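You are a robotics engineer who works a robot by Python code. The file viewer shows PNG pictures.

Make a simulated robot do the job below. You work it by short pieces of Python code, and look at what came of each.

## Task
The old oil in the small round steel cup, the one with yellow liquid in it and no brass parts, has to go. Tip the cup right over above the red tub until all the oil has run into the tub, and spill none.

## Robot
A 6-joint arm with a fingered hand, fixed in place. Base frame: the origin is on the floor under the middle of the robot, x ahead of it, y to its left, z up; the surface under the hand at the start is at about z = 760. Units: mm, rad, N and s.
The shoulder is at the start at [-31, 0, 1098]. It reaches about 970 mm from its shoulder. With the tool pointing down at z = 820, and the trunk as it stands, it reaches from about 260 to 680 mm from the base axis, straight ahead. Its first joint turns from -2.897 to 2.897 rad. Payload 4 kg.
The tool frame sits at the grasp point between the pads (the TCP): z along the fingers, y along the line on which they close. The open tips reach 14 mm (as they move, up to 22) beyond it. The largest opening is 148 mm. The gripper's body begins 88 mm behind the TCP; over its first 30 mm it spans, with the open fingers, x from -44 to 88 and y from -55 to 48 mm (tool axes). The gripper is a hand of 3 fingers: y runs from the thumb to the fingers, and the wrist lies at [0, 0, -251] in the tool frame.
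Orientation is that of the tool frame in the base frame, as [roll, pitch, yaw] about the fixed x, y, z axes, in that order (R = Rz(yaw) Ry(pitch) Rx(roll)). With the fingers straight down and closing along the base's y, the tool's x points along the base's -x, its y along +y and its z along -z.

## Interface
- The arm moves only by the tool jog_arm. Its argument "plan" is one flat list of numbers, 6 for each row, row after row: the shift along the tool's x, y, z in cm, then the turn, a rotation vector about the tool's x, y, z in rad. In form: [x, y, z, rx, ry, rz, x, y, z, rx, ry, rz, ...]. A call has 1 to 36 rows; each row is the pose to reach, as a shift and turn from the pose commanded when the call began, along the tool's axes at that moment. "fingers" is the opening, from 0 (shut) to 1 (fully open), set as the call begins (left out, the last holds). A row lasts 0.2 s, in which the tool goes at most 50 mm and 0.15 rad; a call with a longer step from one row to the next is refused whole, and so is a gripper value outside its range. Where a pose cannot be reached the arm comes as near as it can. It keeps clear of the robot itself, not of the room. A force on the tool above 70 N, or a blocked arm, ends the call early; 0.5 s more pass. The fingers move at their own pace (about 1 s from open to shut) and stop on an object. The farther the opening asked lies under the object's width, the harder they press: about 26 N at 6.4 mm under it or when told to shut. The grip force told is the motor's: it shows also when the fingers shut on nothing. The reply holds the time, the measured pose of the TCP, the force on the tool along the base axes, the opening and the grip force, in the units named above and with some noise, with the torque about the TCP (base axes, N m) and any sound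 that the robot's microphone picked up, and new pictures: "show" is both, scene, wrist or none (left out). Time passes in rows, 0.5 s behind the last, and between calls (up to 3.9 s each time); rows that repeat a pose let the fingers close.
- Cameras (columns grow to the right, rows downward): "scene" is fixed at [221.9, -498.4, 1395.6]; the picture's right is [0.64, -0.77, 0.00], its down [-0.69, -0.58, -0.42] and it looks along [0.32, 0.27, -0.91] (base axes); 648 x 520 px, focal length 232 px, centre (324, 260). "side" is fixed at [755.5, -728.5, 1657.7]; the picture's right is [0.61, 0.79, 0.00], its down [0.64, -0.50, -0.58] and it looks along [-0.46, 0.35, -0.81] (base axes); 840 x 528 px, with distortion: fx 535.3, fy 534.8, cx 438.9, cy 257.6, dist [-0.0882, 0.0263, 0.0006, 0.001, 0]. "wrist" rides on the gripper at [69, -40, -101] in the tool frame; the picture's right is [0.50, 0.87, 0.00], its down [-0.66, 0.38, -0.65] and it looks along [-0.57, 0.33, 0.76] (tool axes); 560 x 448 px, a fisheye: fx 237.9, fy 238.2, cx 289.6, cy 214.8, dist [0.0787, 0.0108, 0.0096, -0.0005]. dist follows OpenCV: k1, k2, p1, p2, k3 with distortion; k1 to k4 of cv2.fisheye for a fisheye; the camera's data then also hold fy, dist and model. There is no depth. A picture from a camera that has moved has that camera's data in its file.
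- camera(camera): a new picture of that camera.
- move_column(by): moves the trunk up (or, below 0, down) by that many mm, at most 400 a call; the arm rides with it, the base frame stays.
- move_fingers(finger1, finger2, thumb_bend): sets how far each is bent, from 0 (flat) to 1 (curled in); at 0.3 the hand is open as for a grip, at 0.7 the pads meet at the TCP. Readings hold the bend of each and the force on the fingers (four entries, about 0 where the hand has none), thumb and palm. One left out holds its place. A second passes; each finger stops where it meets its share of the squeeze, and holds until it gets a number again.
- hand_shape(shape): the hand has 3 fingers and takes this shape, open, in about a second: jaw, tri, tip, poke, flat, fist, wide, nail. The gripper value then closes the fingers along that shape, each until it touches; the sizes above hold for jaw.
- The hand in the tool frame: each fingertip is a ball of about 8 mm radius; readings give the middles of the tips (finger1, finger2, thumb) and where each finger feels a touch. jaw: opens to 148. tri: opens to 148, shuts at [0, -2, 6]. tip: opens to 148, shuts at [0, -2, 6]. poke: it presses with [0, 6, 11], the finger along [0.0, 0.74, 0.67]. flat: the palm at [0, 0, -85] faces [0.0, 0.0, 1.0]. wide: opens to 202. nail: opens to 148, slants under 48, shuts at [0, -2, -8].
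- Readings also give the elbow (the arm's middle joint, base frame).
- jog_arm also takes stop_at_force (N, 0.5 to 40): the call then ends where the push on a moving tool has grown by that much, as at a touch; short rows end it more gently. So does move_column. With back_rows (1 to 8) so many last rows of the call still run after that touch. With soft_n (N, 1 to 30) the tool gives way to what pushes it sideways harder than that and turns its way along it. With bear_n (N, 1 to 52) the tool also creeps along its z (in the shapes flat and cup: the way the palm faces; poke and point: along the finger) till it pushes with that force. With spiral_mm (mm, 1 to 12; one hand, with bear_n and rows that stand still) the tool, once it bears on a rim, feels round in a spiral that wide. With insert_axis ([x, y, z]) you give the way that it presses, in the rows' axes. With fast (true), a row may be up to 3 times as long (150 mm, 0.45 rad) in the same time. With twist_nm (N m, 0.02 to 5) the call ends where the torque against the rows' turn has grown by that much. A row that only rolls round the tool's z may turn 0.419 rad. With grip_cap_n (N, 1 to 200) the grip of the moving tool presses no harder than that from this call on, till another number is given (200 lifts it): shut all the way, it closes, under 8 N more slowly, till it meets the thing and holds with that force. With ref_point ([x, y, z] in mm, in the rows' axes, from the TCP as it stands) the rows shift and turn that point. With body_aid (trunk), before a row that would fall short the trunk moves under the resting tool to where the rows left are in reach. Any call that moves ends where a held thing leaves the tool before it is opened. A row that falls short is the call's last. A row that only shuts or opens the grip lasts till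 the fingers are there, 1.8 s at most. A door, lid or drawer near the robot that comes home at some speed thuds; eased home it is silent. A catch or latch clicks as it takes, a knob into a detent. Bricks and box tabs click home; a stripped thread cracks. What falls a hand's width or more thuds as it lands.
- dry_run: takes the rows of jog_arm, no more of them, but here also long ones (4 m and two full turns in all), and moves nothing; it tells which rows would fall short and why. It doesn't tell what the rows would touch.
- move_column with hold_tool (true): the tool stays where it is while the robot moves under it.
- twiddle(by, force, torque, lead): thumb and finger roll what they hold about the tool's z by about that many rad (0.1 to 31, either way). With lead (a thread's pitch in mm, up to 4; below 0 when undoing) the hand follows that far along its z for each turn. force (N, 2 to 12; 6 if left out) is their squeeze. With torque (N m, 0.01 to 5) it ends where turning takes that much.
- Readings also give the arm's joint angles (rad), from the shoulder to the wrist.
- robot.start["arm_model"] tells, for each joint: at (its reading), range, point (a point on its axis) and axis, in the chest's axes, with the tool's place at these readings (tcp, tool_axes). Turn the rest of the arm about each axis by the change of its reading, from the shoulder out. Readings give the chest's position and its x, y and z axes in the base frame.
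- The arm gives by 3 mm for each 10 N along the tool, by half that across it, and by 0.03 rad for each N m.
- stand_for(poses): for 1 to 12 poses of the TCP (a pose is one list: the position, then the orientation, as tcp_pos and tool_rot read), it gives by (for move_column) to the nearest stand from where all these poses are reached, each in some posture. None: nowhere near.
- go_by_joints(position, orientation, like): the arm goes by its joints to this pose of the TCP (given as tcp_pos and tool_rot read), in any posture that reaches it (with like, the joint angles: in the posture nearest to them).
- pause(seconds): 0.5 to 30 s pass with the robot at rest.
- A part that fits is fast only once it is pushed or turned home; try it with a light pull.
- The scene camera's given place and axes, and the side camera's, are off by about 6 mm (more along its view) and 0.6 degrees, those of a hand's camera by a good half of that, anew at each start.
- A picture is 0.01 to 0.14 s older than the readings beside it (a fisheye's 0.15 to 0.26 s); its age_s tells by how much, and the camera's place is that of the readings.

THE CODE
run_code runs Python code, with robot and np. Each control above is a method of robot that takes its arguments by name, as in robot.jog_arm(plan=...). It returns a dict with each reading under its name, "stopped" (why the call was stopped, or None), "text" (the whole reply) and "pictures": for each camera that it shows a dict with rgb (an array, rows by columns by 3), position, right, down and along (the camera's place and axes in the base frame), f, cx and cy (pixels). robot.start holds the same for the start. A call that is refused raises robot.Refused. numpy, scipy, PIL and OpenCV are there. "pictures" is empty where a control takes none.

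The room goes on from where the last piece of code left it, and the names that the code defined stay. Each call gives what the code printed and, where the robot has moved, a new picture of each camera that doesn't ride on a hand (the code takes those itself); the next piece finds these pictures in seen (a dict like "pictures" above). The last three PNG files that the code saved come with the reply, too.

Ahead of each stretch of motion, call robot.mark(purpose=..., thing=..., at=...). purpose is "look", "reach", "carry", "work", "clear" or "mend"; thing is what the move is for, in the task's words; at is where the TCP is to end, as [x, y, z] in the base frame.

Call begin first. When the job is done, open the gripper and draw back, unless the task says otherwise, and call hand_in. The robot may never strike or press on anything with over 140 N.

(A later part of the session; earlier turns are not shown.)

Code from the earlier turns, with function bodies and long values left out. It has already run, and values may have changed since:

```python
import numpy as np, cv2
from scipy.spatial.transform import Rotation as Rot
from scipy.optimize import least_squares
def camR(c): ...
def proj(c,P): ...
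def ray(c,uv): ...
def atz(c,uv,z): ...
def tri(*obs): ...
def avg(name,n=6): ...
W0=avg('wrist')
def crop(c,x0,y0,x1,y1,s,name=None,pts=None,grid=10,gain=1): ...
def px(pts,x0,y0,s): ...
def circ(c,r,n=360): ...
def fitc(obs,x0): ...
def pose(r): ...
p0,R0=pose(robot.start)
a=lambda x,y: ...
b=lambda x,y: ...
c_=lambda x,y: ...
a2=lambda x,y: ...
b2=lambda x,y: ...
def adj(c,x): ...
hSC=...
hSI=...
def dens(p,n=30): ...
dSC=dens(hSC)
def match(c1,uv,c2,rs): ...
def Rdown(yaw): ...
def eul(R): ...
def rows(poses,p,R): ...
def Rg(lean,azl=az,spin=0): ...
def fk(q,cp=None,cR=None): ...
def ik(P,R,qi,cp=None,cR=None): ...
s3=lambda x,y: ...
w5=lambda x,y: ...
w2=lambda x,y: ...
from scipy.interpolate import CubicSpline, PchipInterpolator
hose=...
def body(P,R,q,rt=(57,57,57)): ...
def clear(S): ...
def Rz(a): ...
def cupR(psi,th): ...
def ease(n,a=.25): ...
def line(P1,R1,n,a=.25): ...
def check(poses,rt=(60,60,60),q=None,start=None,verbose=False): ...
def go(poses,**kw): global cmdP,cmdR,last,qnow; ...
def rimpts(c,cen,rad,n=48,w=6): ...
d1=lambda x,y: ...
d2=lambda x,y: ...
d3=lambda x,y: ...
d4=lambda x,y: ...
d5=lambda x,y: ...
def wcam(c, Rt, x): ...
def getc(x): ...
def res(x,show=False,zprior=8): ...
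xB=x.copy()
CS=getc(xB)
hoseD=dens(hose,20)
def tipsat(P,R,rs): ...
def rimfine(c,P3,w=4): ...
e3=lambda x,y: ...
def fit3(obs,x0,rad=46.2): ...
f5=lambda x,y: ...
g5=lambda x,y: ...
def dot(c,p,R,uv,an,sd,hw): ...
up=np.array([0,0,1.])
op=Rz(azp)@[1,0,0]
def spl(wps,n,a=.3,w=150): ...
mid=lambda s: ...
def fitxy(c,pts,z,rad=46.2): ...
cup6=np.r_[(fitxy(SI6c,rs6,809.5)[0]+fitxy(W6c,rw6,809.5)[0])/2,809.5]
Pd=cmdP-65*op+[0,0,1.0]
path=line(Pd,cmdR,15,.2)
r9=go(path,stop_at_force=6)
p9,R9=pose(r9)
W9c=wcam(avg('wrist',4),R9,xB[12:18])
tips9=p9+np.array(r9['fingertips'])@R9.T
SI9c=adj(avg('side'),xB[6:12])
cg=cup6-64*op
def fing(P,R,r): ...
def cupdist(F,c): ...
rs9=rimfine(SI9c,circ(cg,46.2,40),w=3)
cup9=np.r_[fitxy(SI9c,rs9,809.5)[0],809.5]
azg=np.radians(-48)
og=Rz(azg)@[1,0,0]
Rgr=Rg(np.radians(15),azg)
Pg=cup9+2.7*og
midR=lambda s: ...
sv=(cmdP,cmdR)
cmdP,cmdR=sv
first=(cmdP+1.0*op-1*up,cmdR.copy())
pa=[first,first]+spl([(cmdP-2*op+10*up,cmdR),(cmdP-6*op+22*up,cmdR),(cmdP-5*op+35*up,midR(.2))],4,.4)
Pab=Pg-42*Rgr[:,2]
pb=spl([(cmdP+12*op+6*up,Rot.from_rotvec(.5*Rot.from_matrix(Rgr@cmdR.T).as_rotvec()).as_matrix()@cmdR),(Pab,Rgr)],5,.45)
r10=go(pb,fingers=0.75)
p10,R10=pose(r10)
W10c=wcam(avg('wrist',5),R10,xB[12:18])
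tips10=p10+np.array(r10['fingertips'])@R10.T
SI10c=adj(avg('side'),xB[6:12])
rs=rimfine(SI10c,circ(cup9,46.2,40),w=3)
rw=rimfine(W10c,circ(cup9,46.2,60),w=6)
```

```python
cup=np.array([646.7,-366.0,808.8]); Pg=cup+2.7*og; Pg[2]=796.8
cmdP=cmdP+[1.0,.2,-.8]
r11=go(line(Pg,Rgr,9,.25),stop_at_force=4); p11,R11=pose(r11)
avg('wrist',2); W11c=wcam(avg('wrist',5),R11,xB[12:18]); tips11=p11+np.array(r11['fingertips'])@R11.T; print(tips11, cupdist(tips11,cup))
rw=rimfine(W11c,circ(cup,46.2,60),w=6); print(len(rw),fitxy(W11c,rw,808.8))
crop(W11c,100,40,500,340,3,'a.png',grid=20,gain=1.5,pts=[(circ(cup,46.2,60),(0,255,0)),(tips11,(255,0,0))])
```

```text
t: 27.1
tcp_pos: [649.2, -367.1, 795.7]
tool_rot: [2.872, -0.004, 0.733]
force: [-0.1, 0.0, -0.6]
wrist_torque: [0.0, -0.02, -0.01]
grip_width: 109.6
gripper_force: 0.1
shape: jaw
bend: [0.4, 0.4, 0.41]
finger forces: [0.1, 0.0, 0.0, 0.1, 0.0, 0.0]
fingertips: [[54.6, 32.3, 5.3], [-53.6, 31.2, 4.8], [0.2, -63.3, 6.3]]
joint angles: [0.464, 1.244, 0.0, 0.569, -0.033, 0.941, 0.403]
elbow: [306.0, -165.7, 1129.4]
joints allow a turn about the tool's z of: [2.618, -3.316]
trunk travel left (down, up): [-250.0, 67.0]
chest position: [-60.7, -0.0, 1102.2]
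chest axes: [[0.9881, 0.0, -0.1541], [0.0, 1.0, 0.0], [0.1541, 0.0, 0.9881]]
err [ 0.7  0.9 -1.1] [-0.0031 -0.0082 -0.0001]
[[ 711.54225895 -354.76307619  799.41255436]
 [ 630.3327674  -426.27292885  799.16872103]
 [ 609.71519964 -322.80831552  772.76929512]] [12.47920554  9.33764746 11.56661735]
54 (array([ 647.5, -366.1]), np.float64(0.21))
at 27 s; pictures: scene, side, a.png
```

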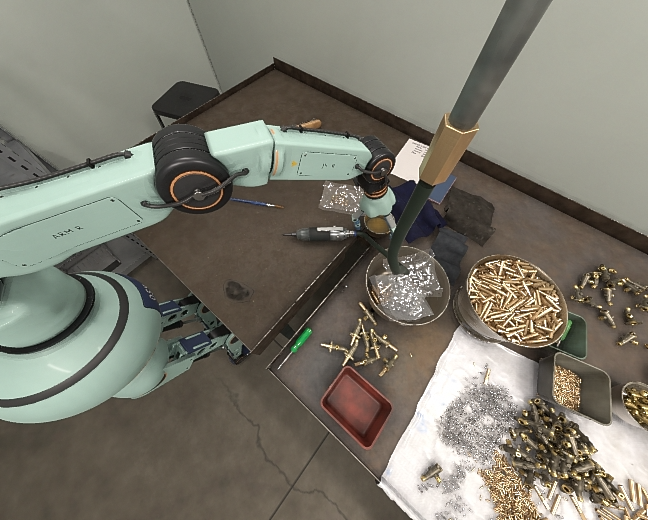

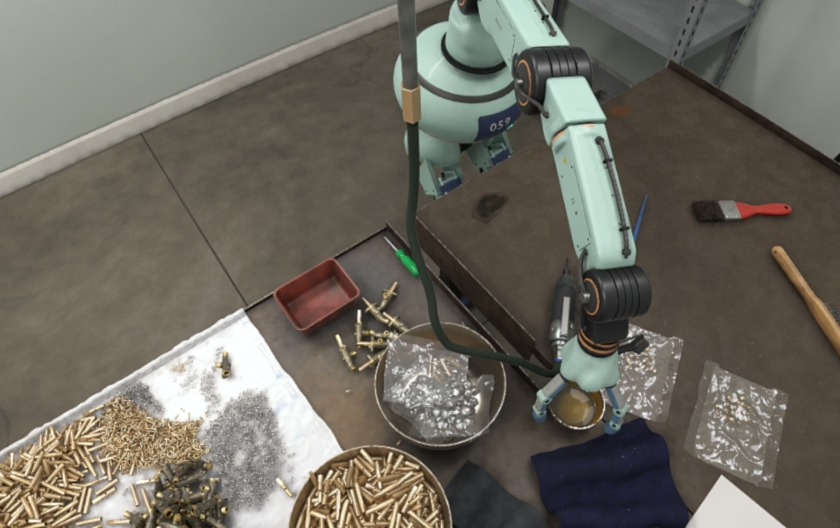

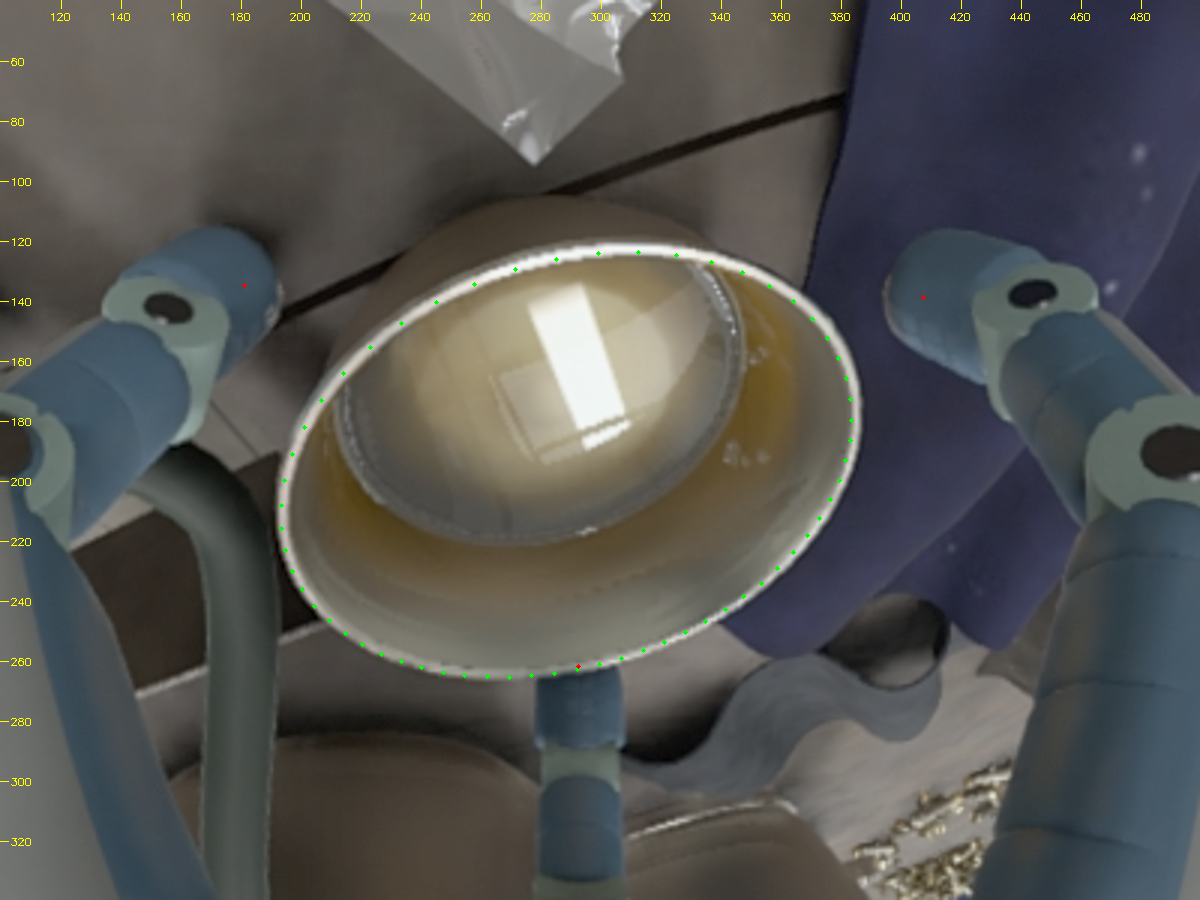

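```python
r12=go([(cmdP.copy(),cmdR.copy())]*4,fingers=0.545,grip_cap_n=10); p12,R12=pose(r12)
avg('wrist',2); W12c=wcam(avg('wrist',4),R12,xB[12:18]); tips12=p12+np.array(r12['fingertips'])@R12.T; print(tips12, cupdist(tips12,cup))
SI12c=adj(avg('side'),xB[6:12])
rs=rimfine(SI12c,circ(cup,46.2,40),w=4); rw=rimfine(W12c,circ(cup,46.2,60),w=8); print(len(rs),len(rw),fit3([(SI12c,rs),(W12c,rw)],cup))
crop(W12c,100,40,500,340,3,'a.png',grid=20,gain=1.5,pts=[(circ(cup,46.2,60),(0,255,0)),(tips12,(255,0,0))])
crop(SI12c,510,330,720,528,5,'b.png',grid=20,gain=1.5,pts=[(circ(cup,46.2,60),(0,255,0)),(tips12,(255,0,0))])
```

```text
t: 29.2
tcp_pos: [649.2, -367.0, 795.5]
tool_rot: [2.872, -0.004, 0.733]
force: [0.0, 0.4, -0.6]
mean force: [-0.06, -0.23, 0.22]
wrist_torque: [0.0, 0.01, -0.02]
grip_width: 81.6
gripper_force: 6.7
shape: jaw
bend: [0.5, 0.5, 0.46]
finger forces: [5.8, 5.9, 0.1, 0.0, 7.0, 0.1]
fingertips: [[39.8, 21.4, 5.4], [-39.6, 21.7, 6.4], [-0.1, -53.5, 5.1]]
touch: [[36.0, 18.8, 4.7], [-35.5, 18.6, 4.3], [-0.5, -46.8, 6.1]]
joint angles: [0.464, 1.244, 0.0, 0.569, -0.033, 0.941, 0.403]
elbow: [305.0, -164.1, 1129.8]
joints allow a turn about the tool's z of: [2.618, -3.316]
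trunk travel left (down, up): [-250.0, 67.0]
chest position: [-60.6, -0.0, 1102.2]
chest axes: [[0.988, 0.0, -0.1542], [0.0, 1.0, 0.0], [0.1542, 0.0, 0.988]]
err [ 0.7  1.  -1.3] [-0.0031 -0.0082 -0.0001]
[[ 693.54038292 -356.76951317  796.15389736]
 [ 634.9074376  -410.30626646  794.95232746]
 [ 615.58755496 -329.70160576  776.33484084]] [-3.88995542 -5.35731722  1.86850665]
8 39 (array([ 644.517, -361.521,  810.344,   -0.034,    0.026]), np.float64(0.3))
at 29 s; pictures: scene, side, a.png, b.png
```

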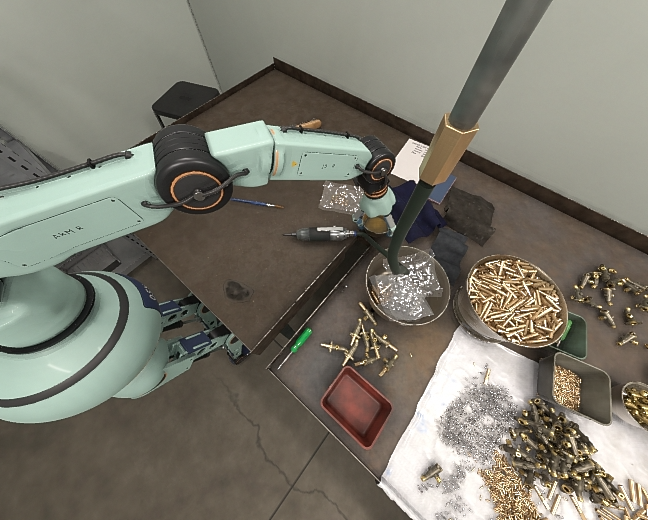

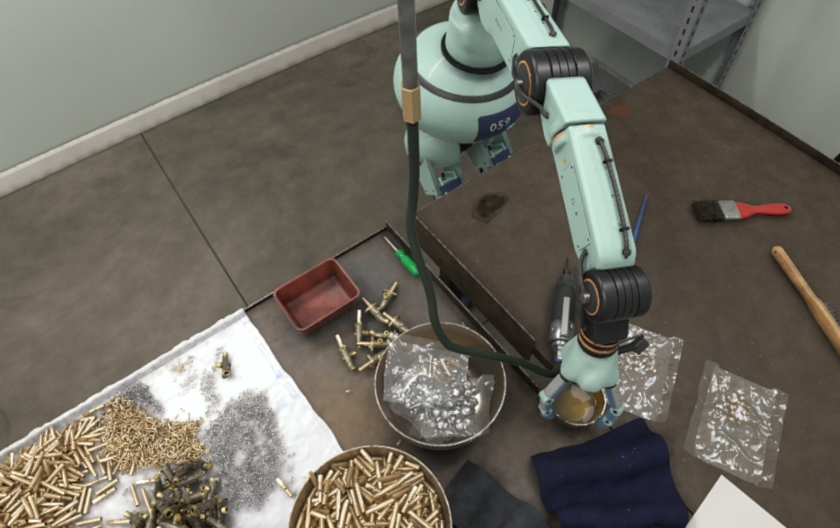

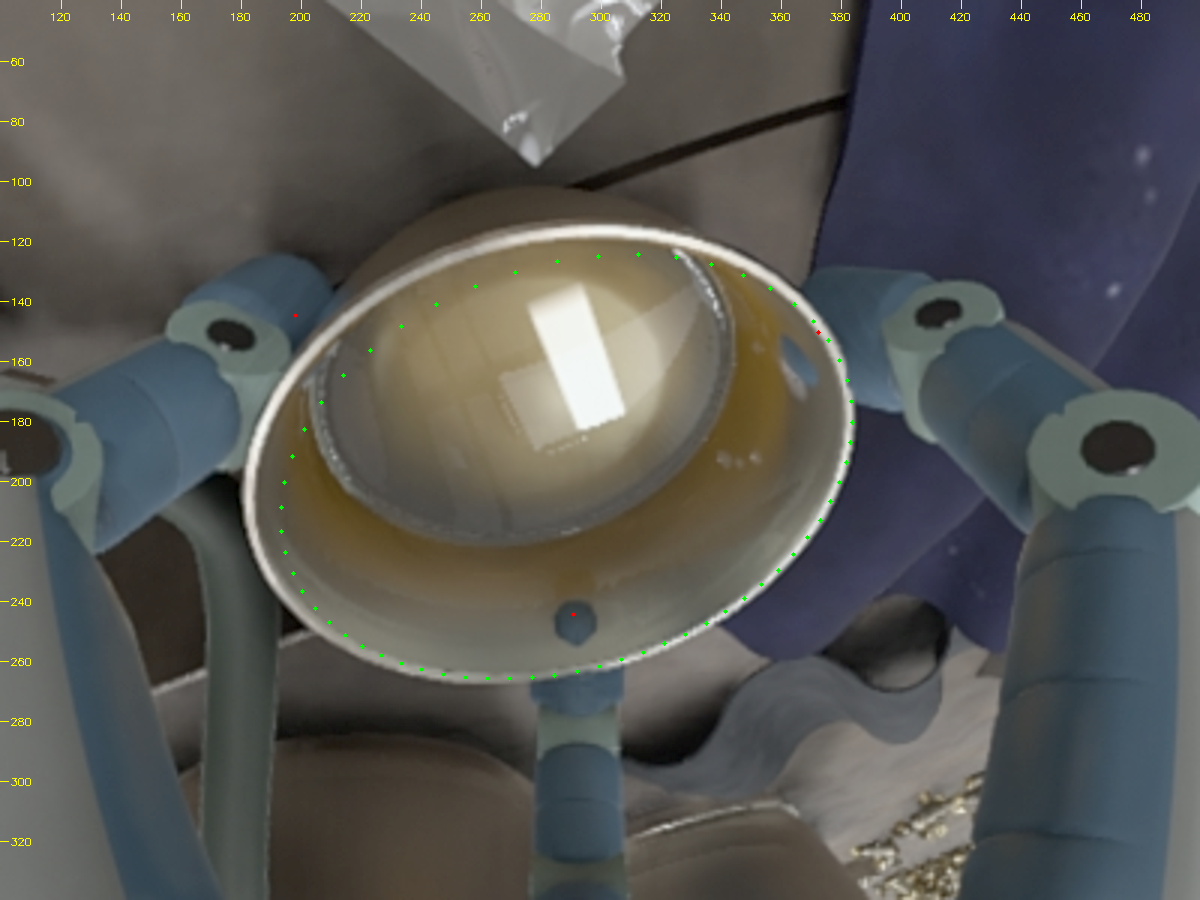

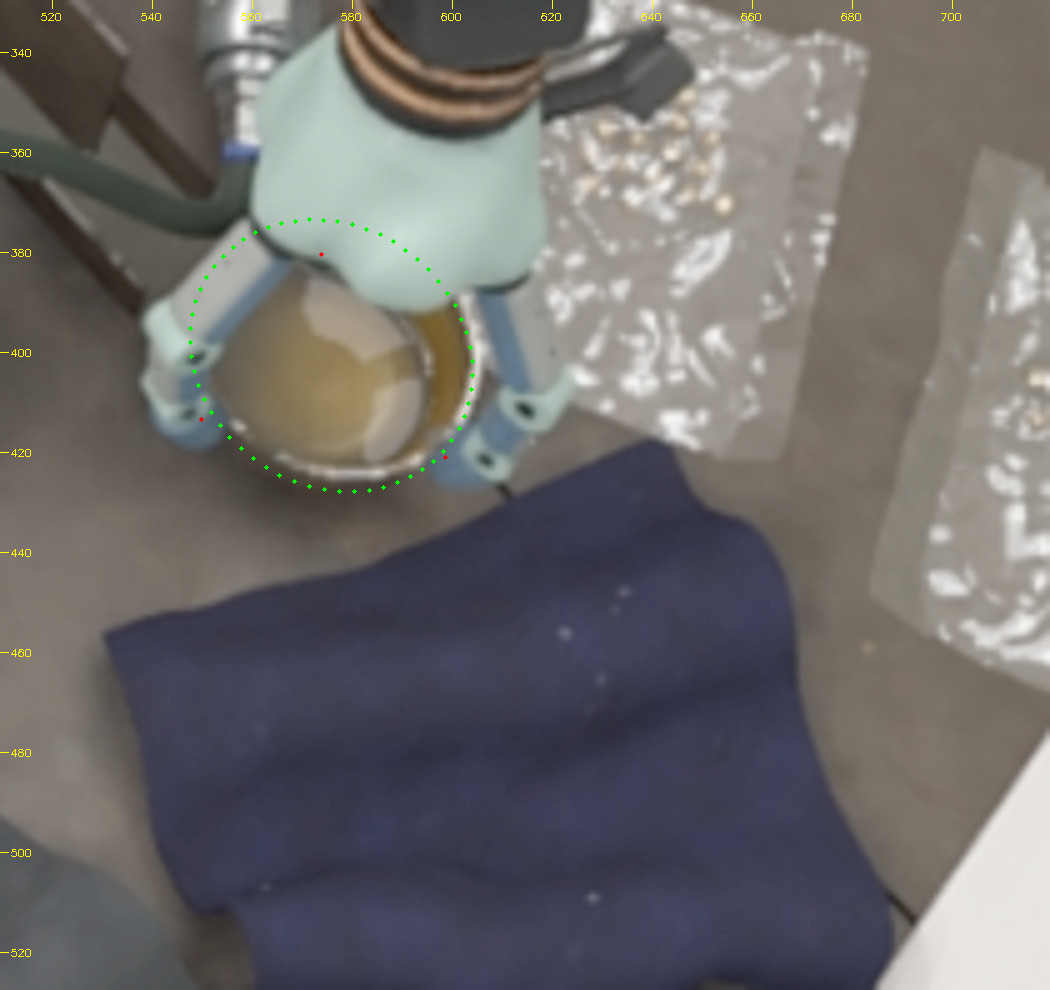

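```python
def cupintool(r,guess,n=None):
    p,R=pose(r); avg('wrist',2); c=wcam(avg('wrist',4),R,xB[12:18])
    # use the nominal mount so that reading noise drops out
    c=dict(c); W=wcam(W0,R0,xB[12:18]); c['position']=R0.T@(W['position']-p0)
    for k in ('right','down','along'): c[k]=R0.T@W[k]
    x=np.array(guess,float)
    for it,w in enumerate((9,4,3)):
        Q=Rot.from_rotvec([x[3],x[4],0]).as_matrix(); P3=x[:3]+circ([0,0,0],46.2,72)@Q.T
        pts=rimfine(c,P3,w=w); D=np.array([ray(c,u) for u in pts])
        def res(x):
            nn=Rot.from_rotvec([x[3],x[4],0]).as_matrix()[:,2]; P=c['position']+D*(((x[:3]-c['position'])@nn)/(D@nn))[:,None]; return np.linalg.norm(P-x[:3],axis=1)-46.2
        s=least_squares(res,x,loss='cauchy',f_scale=.4); x=s.x
    Q=Rot.from_rotvec([x[3],x[4],0]).as_matrix()
    print('cup in tool',x.round(3),'n',len(pts),'med',np.median(np.abs(s.fun)).round(2),'axis in base',(-R@Q[:,2]).round(3),'centre',(p+R@x[:3]).round(1))
    if n: crop(c,100,40,500,340,3,n,grid=20,gain=1.5,pts=[(x[:3]+circ([0,0,0],46.2,48)@Q.T,(0,255,0))])
    return x
nz=-R12.T@np.array([-.034,.026,1]); g=np.r_[R12.T@(np.array([644.5,-361.5,810.3])-p12),-np.arcsin(nz[1]),np.arcsin(nz[0])]
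xc0=cupintool(r12,g)
Pgrip,Rgrip=cmdP.copy(),cmdR.copy()
Pl=cmdP+[-6,6,62]
robot.mark(purpose='carry',thing='small round steel cup with the old oil',at=[215.,-600.,885.])
path=[(cmdP.copy(),cmdR.copy())]+spl([(cmdP+[0,.5,25],cmdR),(Pl,cmdR)],8,.45)
r13=go(path,fingers=0.50,grip_cap_n=10)
xc1=cupintool(r13,xc0,'a.png')
```

```text
cup in tool [ -0.962  -3.145 -15.12    0.229  -0.001] n 64 med 0.06 axis in base [-0.029  0.028  0.999] centre [ 643.7 -362.4  809.2]
t: 31.5
tcp_pos: [642.2, -361.3, 857.1]
tool_rot: [2.872, -0.004, 0.733]
force: [0.1, 0.0, -1.5]
wrist_torque: [0.0, 0.0, 0.0]
grip_width: 81.2
gripper_force: 10.2
shape: jaw
bend: [0.5, 0.5, 0.46]
finger forces: [7.8, 8.2, 0.0, 0.0, 10.8, 0.1]
fingertips: [[40.2, 20.9, 6.5], [-40.2, 21.6, 5.9], [-0.1, -53.5, 5.1]]
touch: [[35.2, 18.8, 3.9], [-36.1, 18.1, 4.1], [-0.6, -47.7, 6.5]]
joint angles: [0.466, 1.091, 0.0, 0.71, -0.033, 0.953, 0.4]
elbow: [296.2, -158.3, 1188.6]
joints allow a turn about the tool's z of: [2.618, -3.316]
trunk travel left (down, up): [-250.0, 67.0]
chest position: [-60.5, -0.1, 1102.3]
chest axes: [[0.988, 0.0, -0.1543], [0.0, 1.0, 0.0001], [0.1543, -0.0001, 0.988]]
err [-0.3  0.7 -1.7] [-0.0031 -0.0082 -0.0001]
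cup in tool [ -0.963  -3.698 -15.685   0.225   0.   ] n 68 med 0.08 axis in base [-0.033  0.03   0.999] centre [ 636.3 -356.2  871.2]
at 32 s; pictures: scene, side, a.png
```

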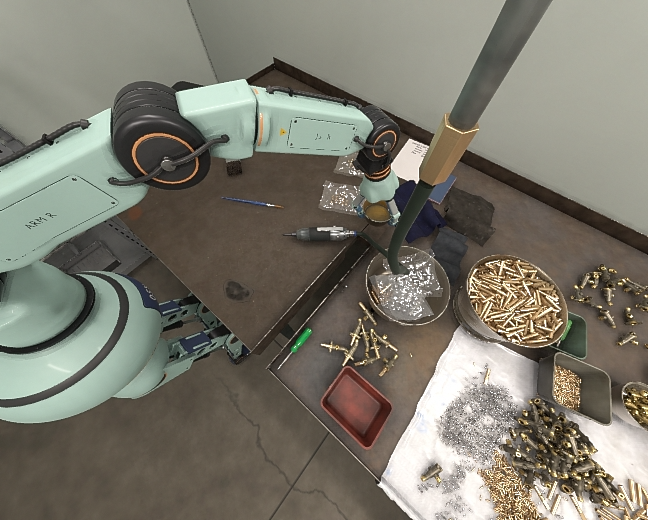

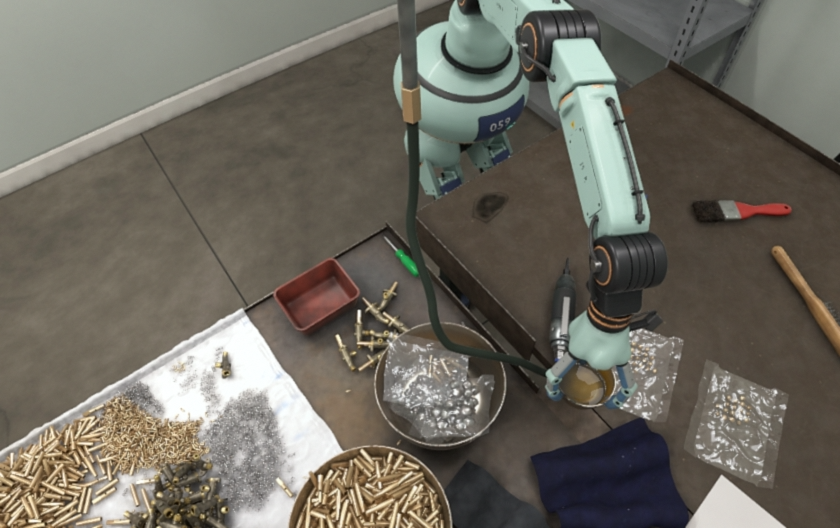

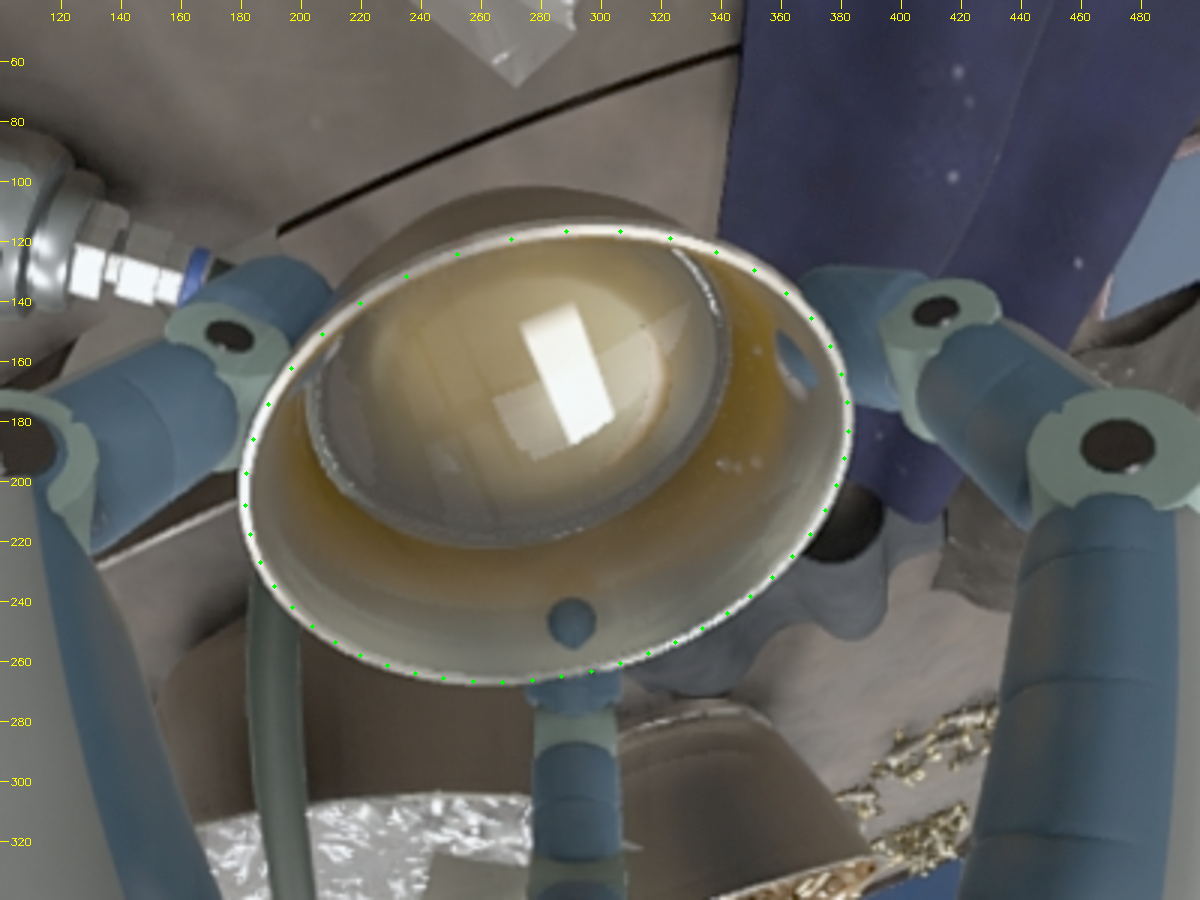

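```python
SCc,SIc=CS[0],CS[1]
TC=np.array([tri((SCc,u),(SIc,v))[0] for u,v in [(a2(612,465),b2(592,492)),(a2(430,718),b2(430,292)),(a2(752,1044),b2(90,500)),(a2(922,752),b2(245,720))]]); print(TC,TC.mean(0))
print('pipe',tri((SCc,hSC[2]),(SIc,hSI[2]))[0],tri((SCc,hSC[3]),(SIc,hSI[3]))[0])
rSC=np.array([ray(SCc,p) for p in dSC])
print([match(SIc,p,SCc,rSC) for p in hSI[4:10]])
print('edge',[atz(SCc,a2(*p),772).round() for p in [(70,495),(350,780),(690,1115)]],[atz(SIc,b2(*p),772).round() for p in [(755,103),(450,280),(0,550)]])
Q=Rot.from_rotvec([xc1[3],xc1[4],0]).as_matrix()
w_=-Q[:,2]; u_=Q[:,1]; Cin=np.c_[u_,np.cross(w_,u_),w_]; cin=xc1[:3].copy()   # cup frame in the tool frame
def toolpose(c,psi,th):
    R=cupR(psi,th)@Cin.T; return np.array(c)-R@cin,R
def lippose(L,psi,th): return toolpose(np.array(L)-cupR(psi,th)@[46.5,0,0],psi,th)
for ps in (-165,-180,-195,-210):
  for lz in (865,890):
    q=np.array([1.1,1.,0,.9,-.1,1.3,2.1]); o=[]
    for th in (20,40,60,80,100,115,120,125,130):
        P,R=lippose([213,-600,lz],np.radians(ps),np.radians(th)); q,e=ik(P,R,q); o.append(q[5])
    print(ps,lz,np.round(o,2),q.round(2),fk(q)[2][5].round())
```

```text
[[ 261.1 -537.7  817.9]
 [ 168.5 -538.5  819.5]
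 [ 166.5 -661.9  813.3]
 [ 259.6 -660.8  809.4]] [ 213.925 -599.725  815.025]
pipe [ 377.5 -479.2 1311.8] [ 377.1 -477.5 1262.3]
[[array([ 377., -478., 1223.]), array([ 349., -459., 1190.])], [array([ 376., -480., 1168.]), array([ 366., -474., 1155.])], [array([ 382., -491., 1117.]), array([ 384., -492., 1120.])], [array([ 394., -497., 1085.]), array([ 399., -501., 1093.])], [array([ 417., -502., 1044.]), array([ 421., -505., 1052.])], [array([ 439., -505., 1006.]), array([ 441., -506., 1010.])]]
edge [array([ 134., -401.,  772.]), array([ 134., -532.,  772.]), array([ 136., -669.,  772.])] [array([ 135., -397.,  772.]), array([ 135., -520.,  772.]), array([ 137., -690.,  772.])]
-165 865 [1.02 1.09 1.29 1.54 1.79 1.95 1.99 2.   2.  ] [1.48 1.9  0.   0.21 2.06 2.   1.16] [ -18. -656.  792.]
-165 890 [1.06 1.13 1.31 1.55 1.8  1.96 2.   2.04 2.06] [1.48 1.77 0.   0.42 2.02 2.06 1.09] [ -16. -662.  815.]
-180 865 [0.99 0.93 1.08 1.33 1.63 1.84 1.91 1.97 2.03] [1.48 1.58 0.   0.95 2.03 2.03 0.69] [ -24. -601.  790.]
-180 890 [1.03 0.97 1.1  1.34 1.63 1.84 1.91 1.97 2.03] [1.49 1.51 0.   1.03 2.02 2.03 0.68] [ -24. -601.  815.]
-195 865 [0.97 0.78 0.88 1.17 1.52 1.78 1.86 1.93 2.  ] [1.46 1.46 0.   1.29 2.17 2.   0.45] [ -17. -540.  790.]
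-195 890 [1.01 0.81 0.89 1.17 1.52 1.77 1.85 1.93 2.  ] [1.46 1.4  0.   1.35 2.17 2.   0.45] [ -17. -540.  815.]
-210 865 [0.95 0.62 0.69 1.06 1.47 1.77 1.85 1.94 2.01] [1.4  1.39 0.   1.53 2.41 2.01 0.28] [   7. -482.  790.]
-210 890 [0.99 0.65 0.69 1.04 1.46 1.75 1.85 1.93 2.01] [1.4  1.32 0.   1.58 2.4  2.01 0.28] [   7. -482.  815.]
at 32 s; pictures: none, as the robot has not moved
```

```python
hose[:]=hose-np.array([4,1,0]); hoseD=dens(hose,20)
def cupstate(P,R):
    C=R@Cin; return P+R@cin,np.arctan2(C[1,0],C[0,0]),-np.arcsin(C[2,0])
def cuppath(wps,n,a=.25,w=130):
    X=np.array([np.r_[c,np.radians(ps)*w,np.radians(th)*w] for c,ps,th in wps],float); s=np.r_[0,np.cumsum(np.linalg.norm(np.diff(X,axis=0),axis=1))]
    f=CubicSpline(s/s[-1],X,bc_type='natural'); ps_=[toolpose(v[:3],v[3]/w,v[4]/w) for v in f(ease(n,a))]
    # blend away the small mismatch with the pose now commanded
    P_,R_=toolpose(X[0,:3],X[0,3]/w,X[0,4]/w); dP=cmdP-P_; dR=Rot.from_matrix(cmdR@R_.T).as_rotvec(); k=np.clip(1-ease(n,a)*4,0,1)
    return [(P+kk*dP,Rot.from_rotvec(kk*dR).as_matrix()@R) for (P,R),kk in zip(ps_,k)]
c,ps,th=cupstate(cmdP,cmdR); print(c,np.degrees([ps,th]))
PSI=np.radians(-190); Lxy=np.array([211,-600.])
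cend=np.r_[Lxy,878]-cupR(PSI,np.radians(15))@[46.5,0,0]
wp=[(c,np.degrees(ps),np.degrees(th)),((585,-318,890),-52,-1),((475,-275,897),-62,0),((335,-282,897),-82,0),((222,-365,897),-112,0),((185,-480,896),-148,0),((212,-572,893),-177,5),(cend,-190,15)]
path=cuppath(wp,34,.22); qe=check(path,(46,46,53),verbose=True)
print('lowest',min((P+R@(cin+Cin@np.array([34*np.cos(a_),34*np.sin(a_),-45])))[2] for P,R in path for a_ in np.linspace(0,6.28,12)))
d=robot.dry_run(plan=rows(path,cmdP,cmdR)); print(d['text'])
print('table lip',tri((CS[0],a(680,779)),(CS[1],b(227,517)),(CS[2],c_(176,482))))
```

```text
[ 636.68493953 -356.97931689  872.99380188] [-47.99880382  -2.11135822]
[ 642. -362.  859.] [ 0.47  1.1   0.    0.69 -0.03  0.97  0.4 ] [189, 117, 100, 162, 39]
[ 640. -360.  860.] [ 0.47  1.08  0.    0.72 -0.03  0.96  0.41] [189, 118, 100, 162, 39]
[ 634. -355.  862.] [ 0.46  1.04  0.    0.79 -0.04  0.93  0.42] [190, 120, 102, 164, 38]
[ 623. -346.  866.] [ 0.46  0.99  0.    0.9  -0.04  0.89  0.44] [193, 124, 105, 167, 40]
[ 607. -335.  871.] [ 0.45  0.91  0.    1.03 -0.05  0.84  0.47] [196, 130, 111, 170, 33]
[ 587. -321.  876.] [ 0.45  0.84  0.    1.17 -0.06  0.78  0.52] [200, 139, 120, 173, 33]
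[ 561. -307.  880.] [ 0.44  0.76  0.    1.32 -0.07  0.72  0.57] [202, 149, 130, 173, 44]
[ 533. -295.  882.] [ 0.44  0.69  0.    1.46 -0.09  0.66  0.62] [202, 160, 141, 171, 51]
[ 503. -286.  883.] [ 0.45  0.62  0.    1.59 -0.11  0.61  0.68] [201, 164, 143, 167, 53]
[ 473. -280.  883.] [ 0.46  0.57  0.    1.7  -0.13  0.56  0.75] [199, 167, 146, 163, 58]
[ 443. -276.  882.] [ 0.47  0.51  0.    1.81 -0.15  0.51  0.82] [198, 171, 150, 160, 67]
[ 412. -276.  882.] [ 0.49  0.47  0.    1.9  -0.17  0.47  0.89] [196, 177, 157, 158, 79]
[ 382. -278.  882.] [ 0.52  0.43  0.    1.98 -0.19  0.44  0.96] [195, 185, 166, 159, 95]
[ 353. -284.  883.] [ 0.56  0.4   0.    2.05 -0.21  0.41  1.02] [192, 187, 178, 162, 113]
[ 325. -293.  883.] [ 0.61  0.38  0.    2.1  -0.22  0.39  1.07] [188, 183, 192, 169, 134]
[ 298. -306.  883.] [ 0.66  0.37  0.    2.14 -0.22  0.38  1.12] [182, 177, 195, 180, 156]
[ 273. -322.  883.] [ 0.72  0.37  0.    2.15 -0.22  0.38  1.15] [175, 170, 192, 194, 180]
[ 250. -339.  883.] [ 0.79  0.37  0.    2.15 -0.21  0.39  1.19] [166, 161, 189, 204, 199]
[ 231. -359.  883.] [ 0.85  0.39  0.    2.13 -0.2   0.41  1.23] [156, 151, 184, 183, 200]
[ 214. -381.  883.] [ 0.9   0.42  0.    2.1  -0.19  0.44  1.28] [144, 139, 180, 163, 201]
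[ 200. -404.  882.] [ 0.95  0.45  0.    2.04 -0.18  0.48  1.35] [132, 127, 175, 145, 204]
[ 190. -427.  882.] [ 0.99  0.49  0.    1.97 -0.17  0.54  1.42] [119, 113, 169, 130, 208]
[ 183. -452.  882.] [ 1.03  0.54  0.    1.88 -0.16  0.61  1.51] [105, 100, 164, 122, 214]
[ 180. -477.  882.] [ 1.06  0.6   0.    1.77 -0.14  0.68  1.6 ] [94, 89, 159, 122, 207]
[ 180. -502.  881.] [ 1.08  0.66  0.    1.65 -0.12  0.77  1.69] [86, 81, 155, 131, 197]
[ 183. -528.  880.] [ 1.1   0.73  0.    1.51 -0.09  0.86  1.78] [84, 79, 153, 146, 191]
[ 192. -551.  879.] [ 1.12  0.8   0.    1.37 -0.05  0.95  1.87] [88, 83, 152, 164, 186]
[ 204. -571.  878.] [1.14 0.87 0.   1.24 0.01 1.02 1.94] [94, 91, 151, 180, 182]
[ 219. -585.  877.] [1.15 0.91 0.   1.14 0.07 1.06 1.99] [99, 99, 150, 191, 179]
[ 233. -596.  876.] [1.15 0.95 0.   1.08 0.12 1.07 2.02] [102, 105, 148, 198, 176]
[ 243. -603.  875.] [1.15 0.97 0.   1.04 0.16 1.07 2.05] [104, 108, 147, 202, 174]
[ 249. -606.  874.] [1.16 0.98 0.   1.03 0.19 1.07 2.06] [105, 110, 146, 204, 173]
[ 252. -608.  874.] [1.16 0.98 0.   1.02 0.2  1.07 2.07] [105, 111, 146, 205, 173]
[ 252. -608.  874.] [1.16 0.98 0.   1.02 0.2  1.07 2.07] [105, 111, 146, 205, 173]
n 34 max step [30.955  0.142] clear [ 84.  79. 100. 122.  33.] ikerr 0.0 
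 qmin [ 0.44  0.37  0.    0.69 -0.22  0.38  0.4 ] qmax [1.16 1.1  0.   2.15 0.2  1.07 2.07] dq [0.06 0.08 0.   0.15 0.06 0.09 0.09]
lowest 826.9769024540651
every row is in reach
fingertips at the last pose, as now bent (base frame): [[224.0, -644.0, 867.0], [238.0, -565.0, 867.0], [304.0, -617.0, 870.0]]
table lip (array([ 522.9, -335.3,  785.6]), [array([0.2, 0.4]), array([ 0.5, -0.3]), array([0. , 0.1])])
at 32 s; pictures: scene, side
```

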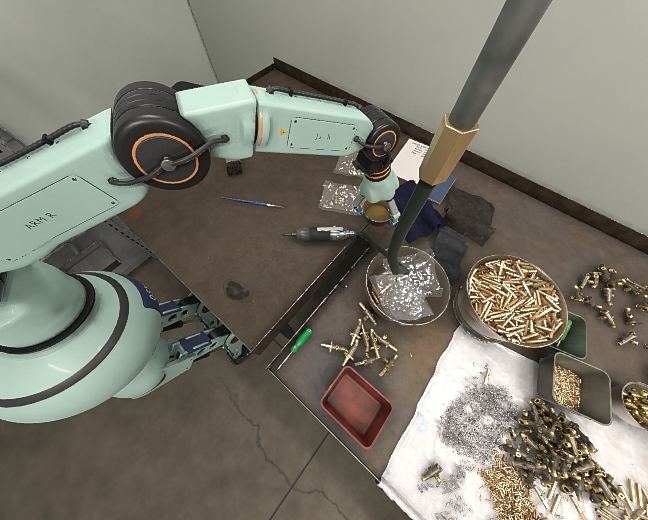

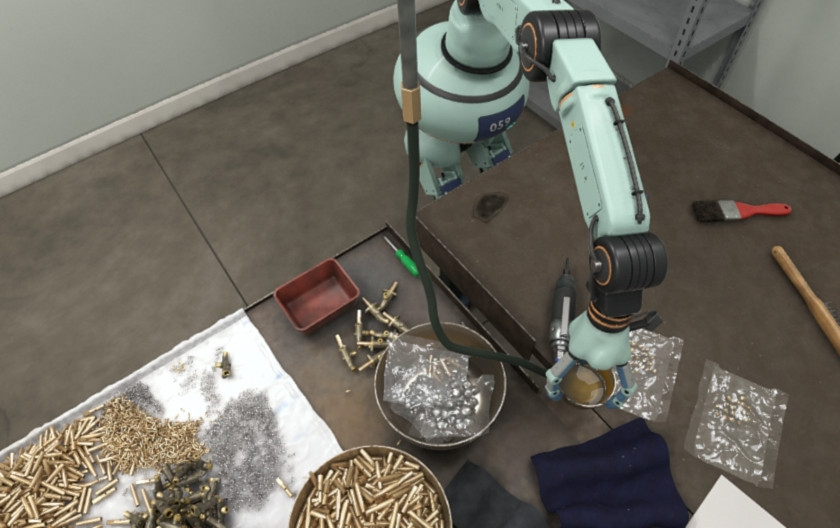

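```python
carry=[(P.copy(),R.copy()) for P,R in path]
robot.mark(purpose='carry',thing='small round steel cup with the old oil, to above the red tub',at=[float(v) for v in path[-1][0]])
r14=go(path); p14,R14=pose(r14)
xc2=cupintool(r14,xc1)
W14=wcam(avg('wrist',4),R14,xB[12:18]); SI14=adj(avg('side'),xB[6:12]); SC14=adj(avg('scene'),xB[:6])
lip=p14+R14@(cin+Cin@[46.5,0,0]); print('lip',lip)
tubD=dens(np.vstack([TC,TC[:1]]),10); drop=np.array([[lip[0],lip[1],z] for z in np.linspace(lip[2],770,8)])
crop(W14,0,0,560,448,2,'a.png',grid=0,gain=1.4,pts=[(tubD,(0,255,0)),(drop,(255,255,0))])
crop(SI14,230,180,430,380,5,'b.png',grid=20,gain=1.3,pts=[(tubD,(0,255,0)),(drop,(255,255,0))])
```

```text
t: 38.5
tcp_pos: [251.4, -608.1, 872.6]
tool_rot: [-3.104, -0.001, -1.746]
force: [0.1, 0.9, -1.2]
wrist_torque: [0.01, -0.03, 0.0]
grip_width: 81.1
gripper_force: 9.5
shape: jaw
bend: [0.51, 0.5, 0.46]
finger forces: [7.4, 7.4, 0.1, 0.1, 11.1, 0.0]
fingertips: [[39.5, 19.2, 5.4], [-40.2, 20.6, 6.3], [-0.1, -53.5, 5.1]]
touch: [[36.5, 15.9, 4.3], [-35.4, 16.2, 3.8], [0.3, -48.6, 6.9]]
joint angles: [1.159, 0.977, 0.0, 1.025, 0.199, 1.063, 2.07]
elbow: [127.5, -303.2, 1252.3]
joints allow a turn about the tool's z of: [0.873, -5.061]
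trunk travel left (down, up): [-250.0, 67.0]
chest position: [-60.6, -0.2, 1102.3]
chest axes: [[0.988, 0.0, -0.1542], [0.0, 1.0, 0.0001], [0.1542, -0.0001, 0.988]]
err [-0.6  0.1 -1.6] [-0.0013 -0.0005 -0.0007]
cup in tool [ -0.543  -4.845 -15.782   0.223   0.006] n 46 med 0.13 axis in base [-0.253  0.052  0.966] centre [ 255.7 -608.3  888.6]
lip [ 210.40720764 -599.86318889  876.34381048]
at 40 s; pictures: scene, side, a.png, b.png
```

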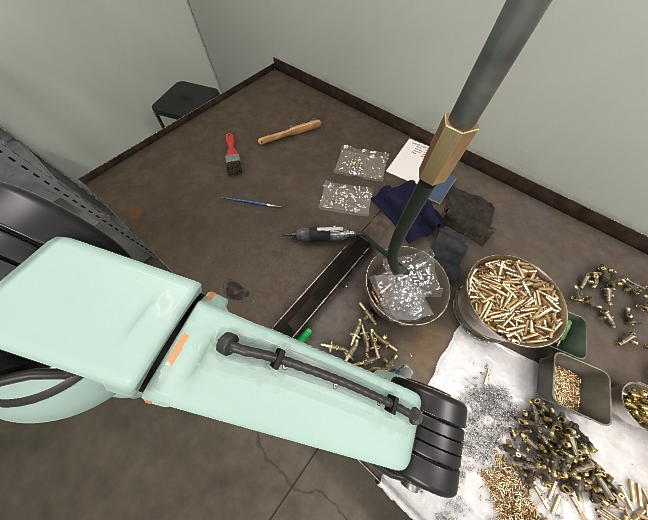

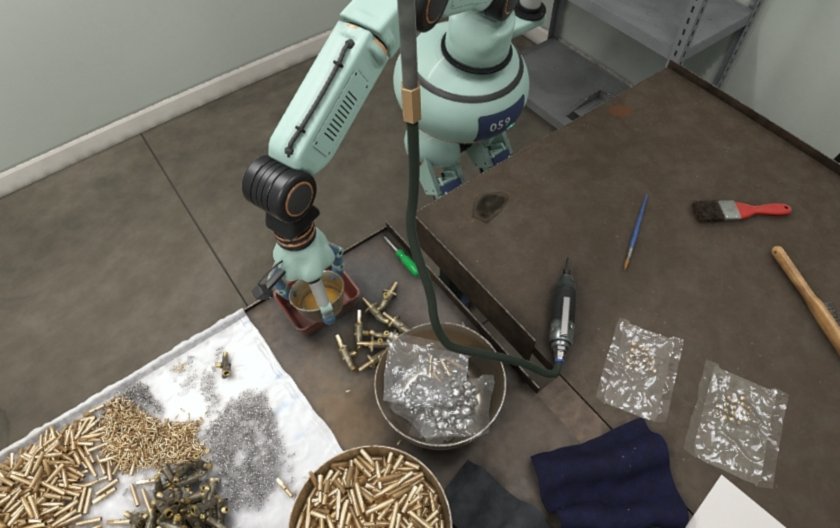

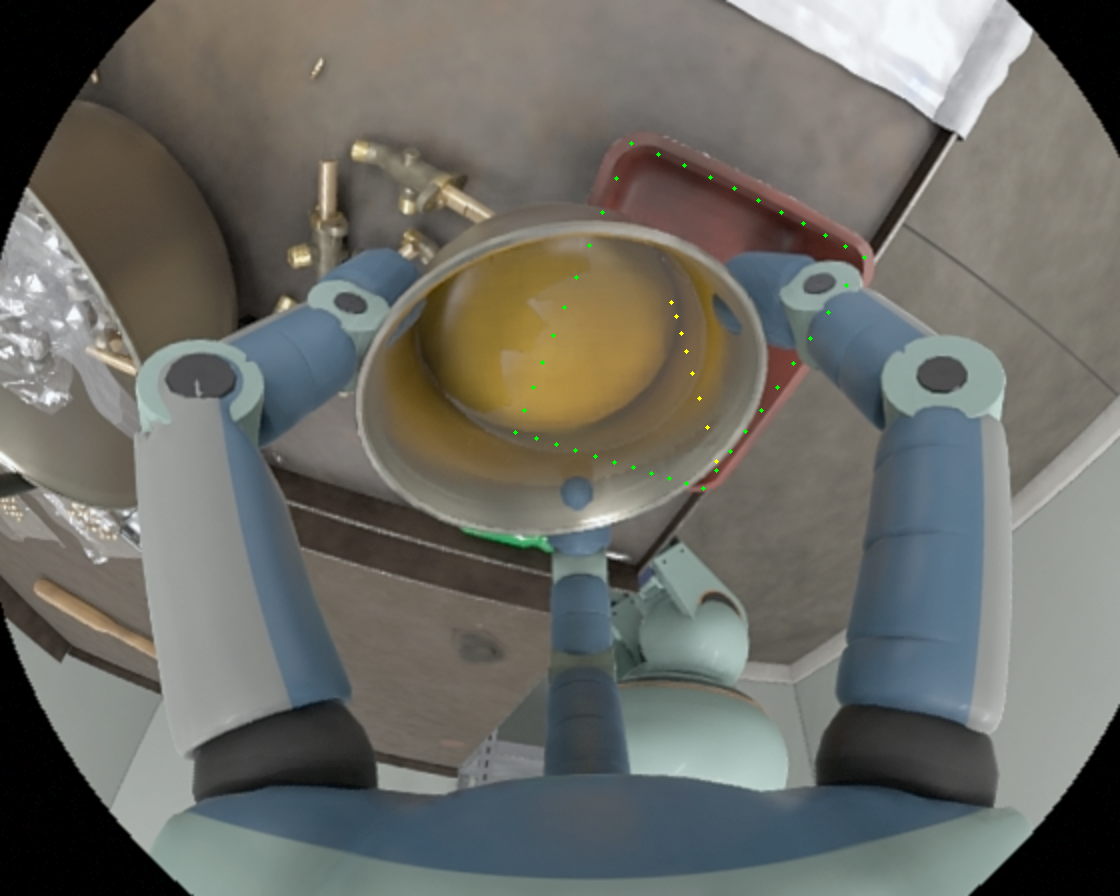

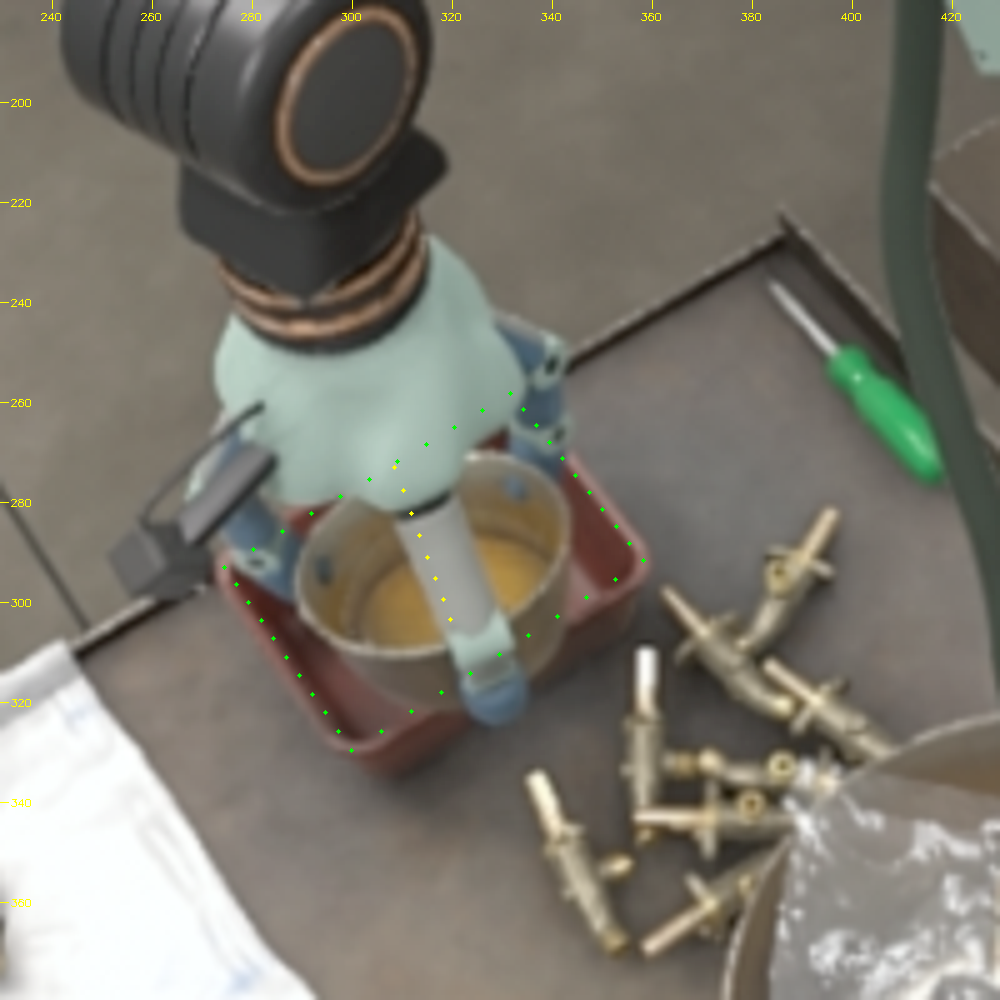

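```python
cin=np.array([-.6,-4.8,-15.8])
lz=PchipInterpolator([15,40,65,90,110,126],[878,863,851,850,855,864])
def pour(th): return lippose([211,-600,float(lz(th))],PSI,np.radians(th))
thA=PchipInterpolator([0,1,3,6,26,30],[15,16.2,23,35,79,86])(np.arange(1,31))
pA=[pour(t) for t in thA]
thB=86+(126-86)*ease(12,.3); pB=[pour(t) for t in thB]
q=check(pA+pB,(45,45,53))
# lowest parts of cup and hand against the tub's rim
rimD=dens(np.vstack([TC,TC[:1]]),25)
for t in (15,25,40,55,70,90,110,126):
    P,R=pour(t); F=np.vstack([fing(P,R,45)[:2].reshape(-1,3),fing(P,R,53)[2]]); Cb=P+(cin+np.vstack([circ([0,0,-45],34,36),circ([0,0,0],47,36)])@Cin.T)@R.T
    B=P+np.array([[x_,48,z] for x_ in (-44,0,44) for z in (-88,-110,-136)])@R.T
    dd=lambda X:np.linalg.norm(X[:,None]-rimD,axis=2).min().round()
    print(t,'fingers',dd(F)-12,'cup',dd(Cb),'body',dd(B),'low',(F[:,2].min()-12).round(),Cb[:,2].min().round(),B[B[:,2].argmin()].round())
d=robot.dry_run(plan=rows(pA[4::5]+pB,cmdP,cmdR)); print(d['text'])
if 'every row' in d['text']:
    robot.mark(purpose='work',thing='pour the old oil from the steel cup into the red tub',at=[float(v) for v in pB[-1][0]])
    r15=go(pA); p15,R15=pose(r15)
    W15=robot.camera(camera='wrist')['pictures']['wrist']; SI15=robot.camera(camera='side')['pictures']['side']
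    crop(W15,0,0,560,448,2,'a.png',grid=0,gain=1.4); crop(SI15,200,180,400,380,5,'b.png',grid=20,gain=1.3)
```

```text
n 42 max step [4.022 0.083] clear [110. 114. 148. 206. 174.] ikerr 0.0 
 qmin [1.16 0.88 0.   1.04 0.22 0.82 0.48] qmax [1.51 1.45 0.   1.51 2.06 1.95 2.05] dq [0.02 0.05 0.   0.06 0.11 0.08 0.11]
15 fingers 44.0 cup 27.0 body 142.0 low 855.0 838.0 [ 193. -642.  960.]
25 fingers 42.0 cup 26.0 body 133.0 low 852.0 836.0 [ 179. -640.  951.]
40 fingers 38.0 cup 25.0 body 114.0 low 849.0 837.0 [ 160. -636.  933.]
55 fingers 35.0 cup 26.0 body 92.0 low 846.0 839.0 [ 143. -633.  910.]
70 fingers 38.0 cup 34.0 body 73.0 low 848.0 847.0 [ 131. -631.  889.]
90 fingers 37.0 cup 50.0 body 52.0 low 853.0 850.0 [ 122. -630.  861.]
110 fingers 27.0 cup 56.0 body 35.0 low 847.0 855.0 [  92. -535.  831.]
126 fingers 23.0 cup 62.0 body 22.0 low 839.0 864.0 [ 103. -537.  806.]
every row is in reach
fingertips at the last pose, as now bent (base frame): [[205.0, -640.0, 888.0], [219.0, -561.0, 887.0], [184.0, -596.0, 954.0]]
t: 45.9
tcp_pos: [226.7, -602.8, 887.9]
tool_rot: [-1.865, -0.003, -1.748]
force: [-0.5, -0.3, -0.9]
wrist_torque: [-0.01, 0.02, 0.04]
grip_width: 81.2
gripper_force: 10.3
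shape: jaw
bend: [0.51, 0.5, 0.46]
finger forces: [7.2, 7.2, 0.0, 0.0, 10.2, 0.1]
fingertips: [[39.5, 19.2, 5.4], [-40.2, 20.6, 6.3], [-0.1, -53.5, 5.1]]
touch: [[36.4, 15.9, 4.3], [-36.3, 16.3, 3.8], [0.2, -47.9, 4.8]]
joint angles: [1.496, 1.084, 0.0, 1.504, 1.707, 1.323, 0.579]
elbow: [17.3, -349.0, 1233.8]
joints allow a turn about the tool's z of: [2.443, -3.491]
trunk travel left (down, up): [-250.0, 67.0]
chest position: [-60.6, -0.1, 1102.3]
chest axes: [[0.988, 0.0, -0.1542], [0.0, 1.0, 0.0001], [0.1542, -0.0001, 0.988]]
err [-0.9  0.7  0.7] [-0.0031 -0.     -0.0029]
at 47 s; pictures: scene, side, a.png, b.png
```

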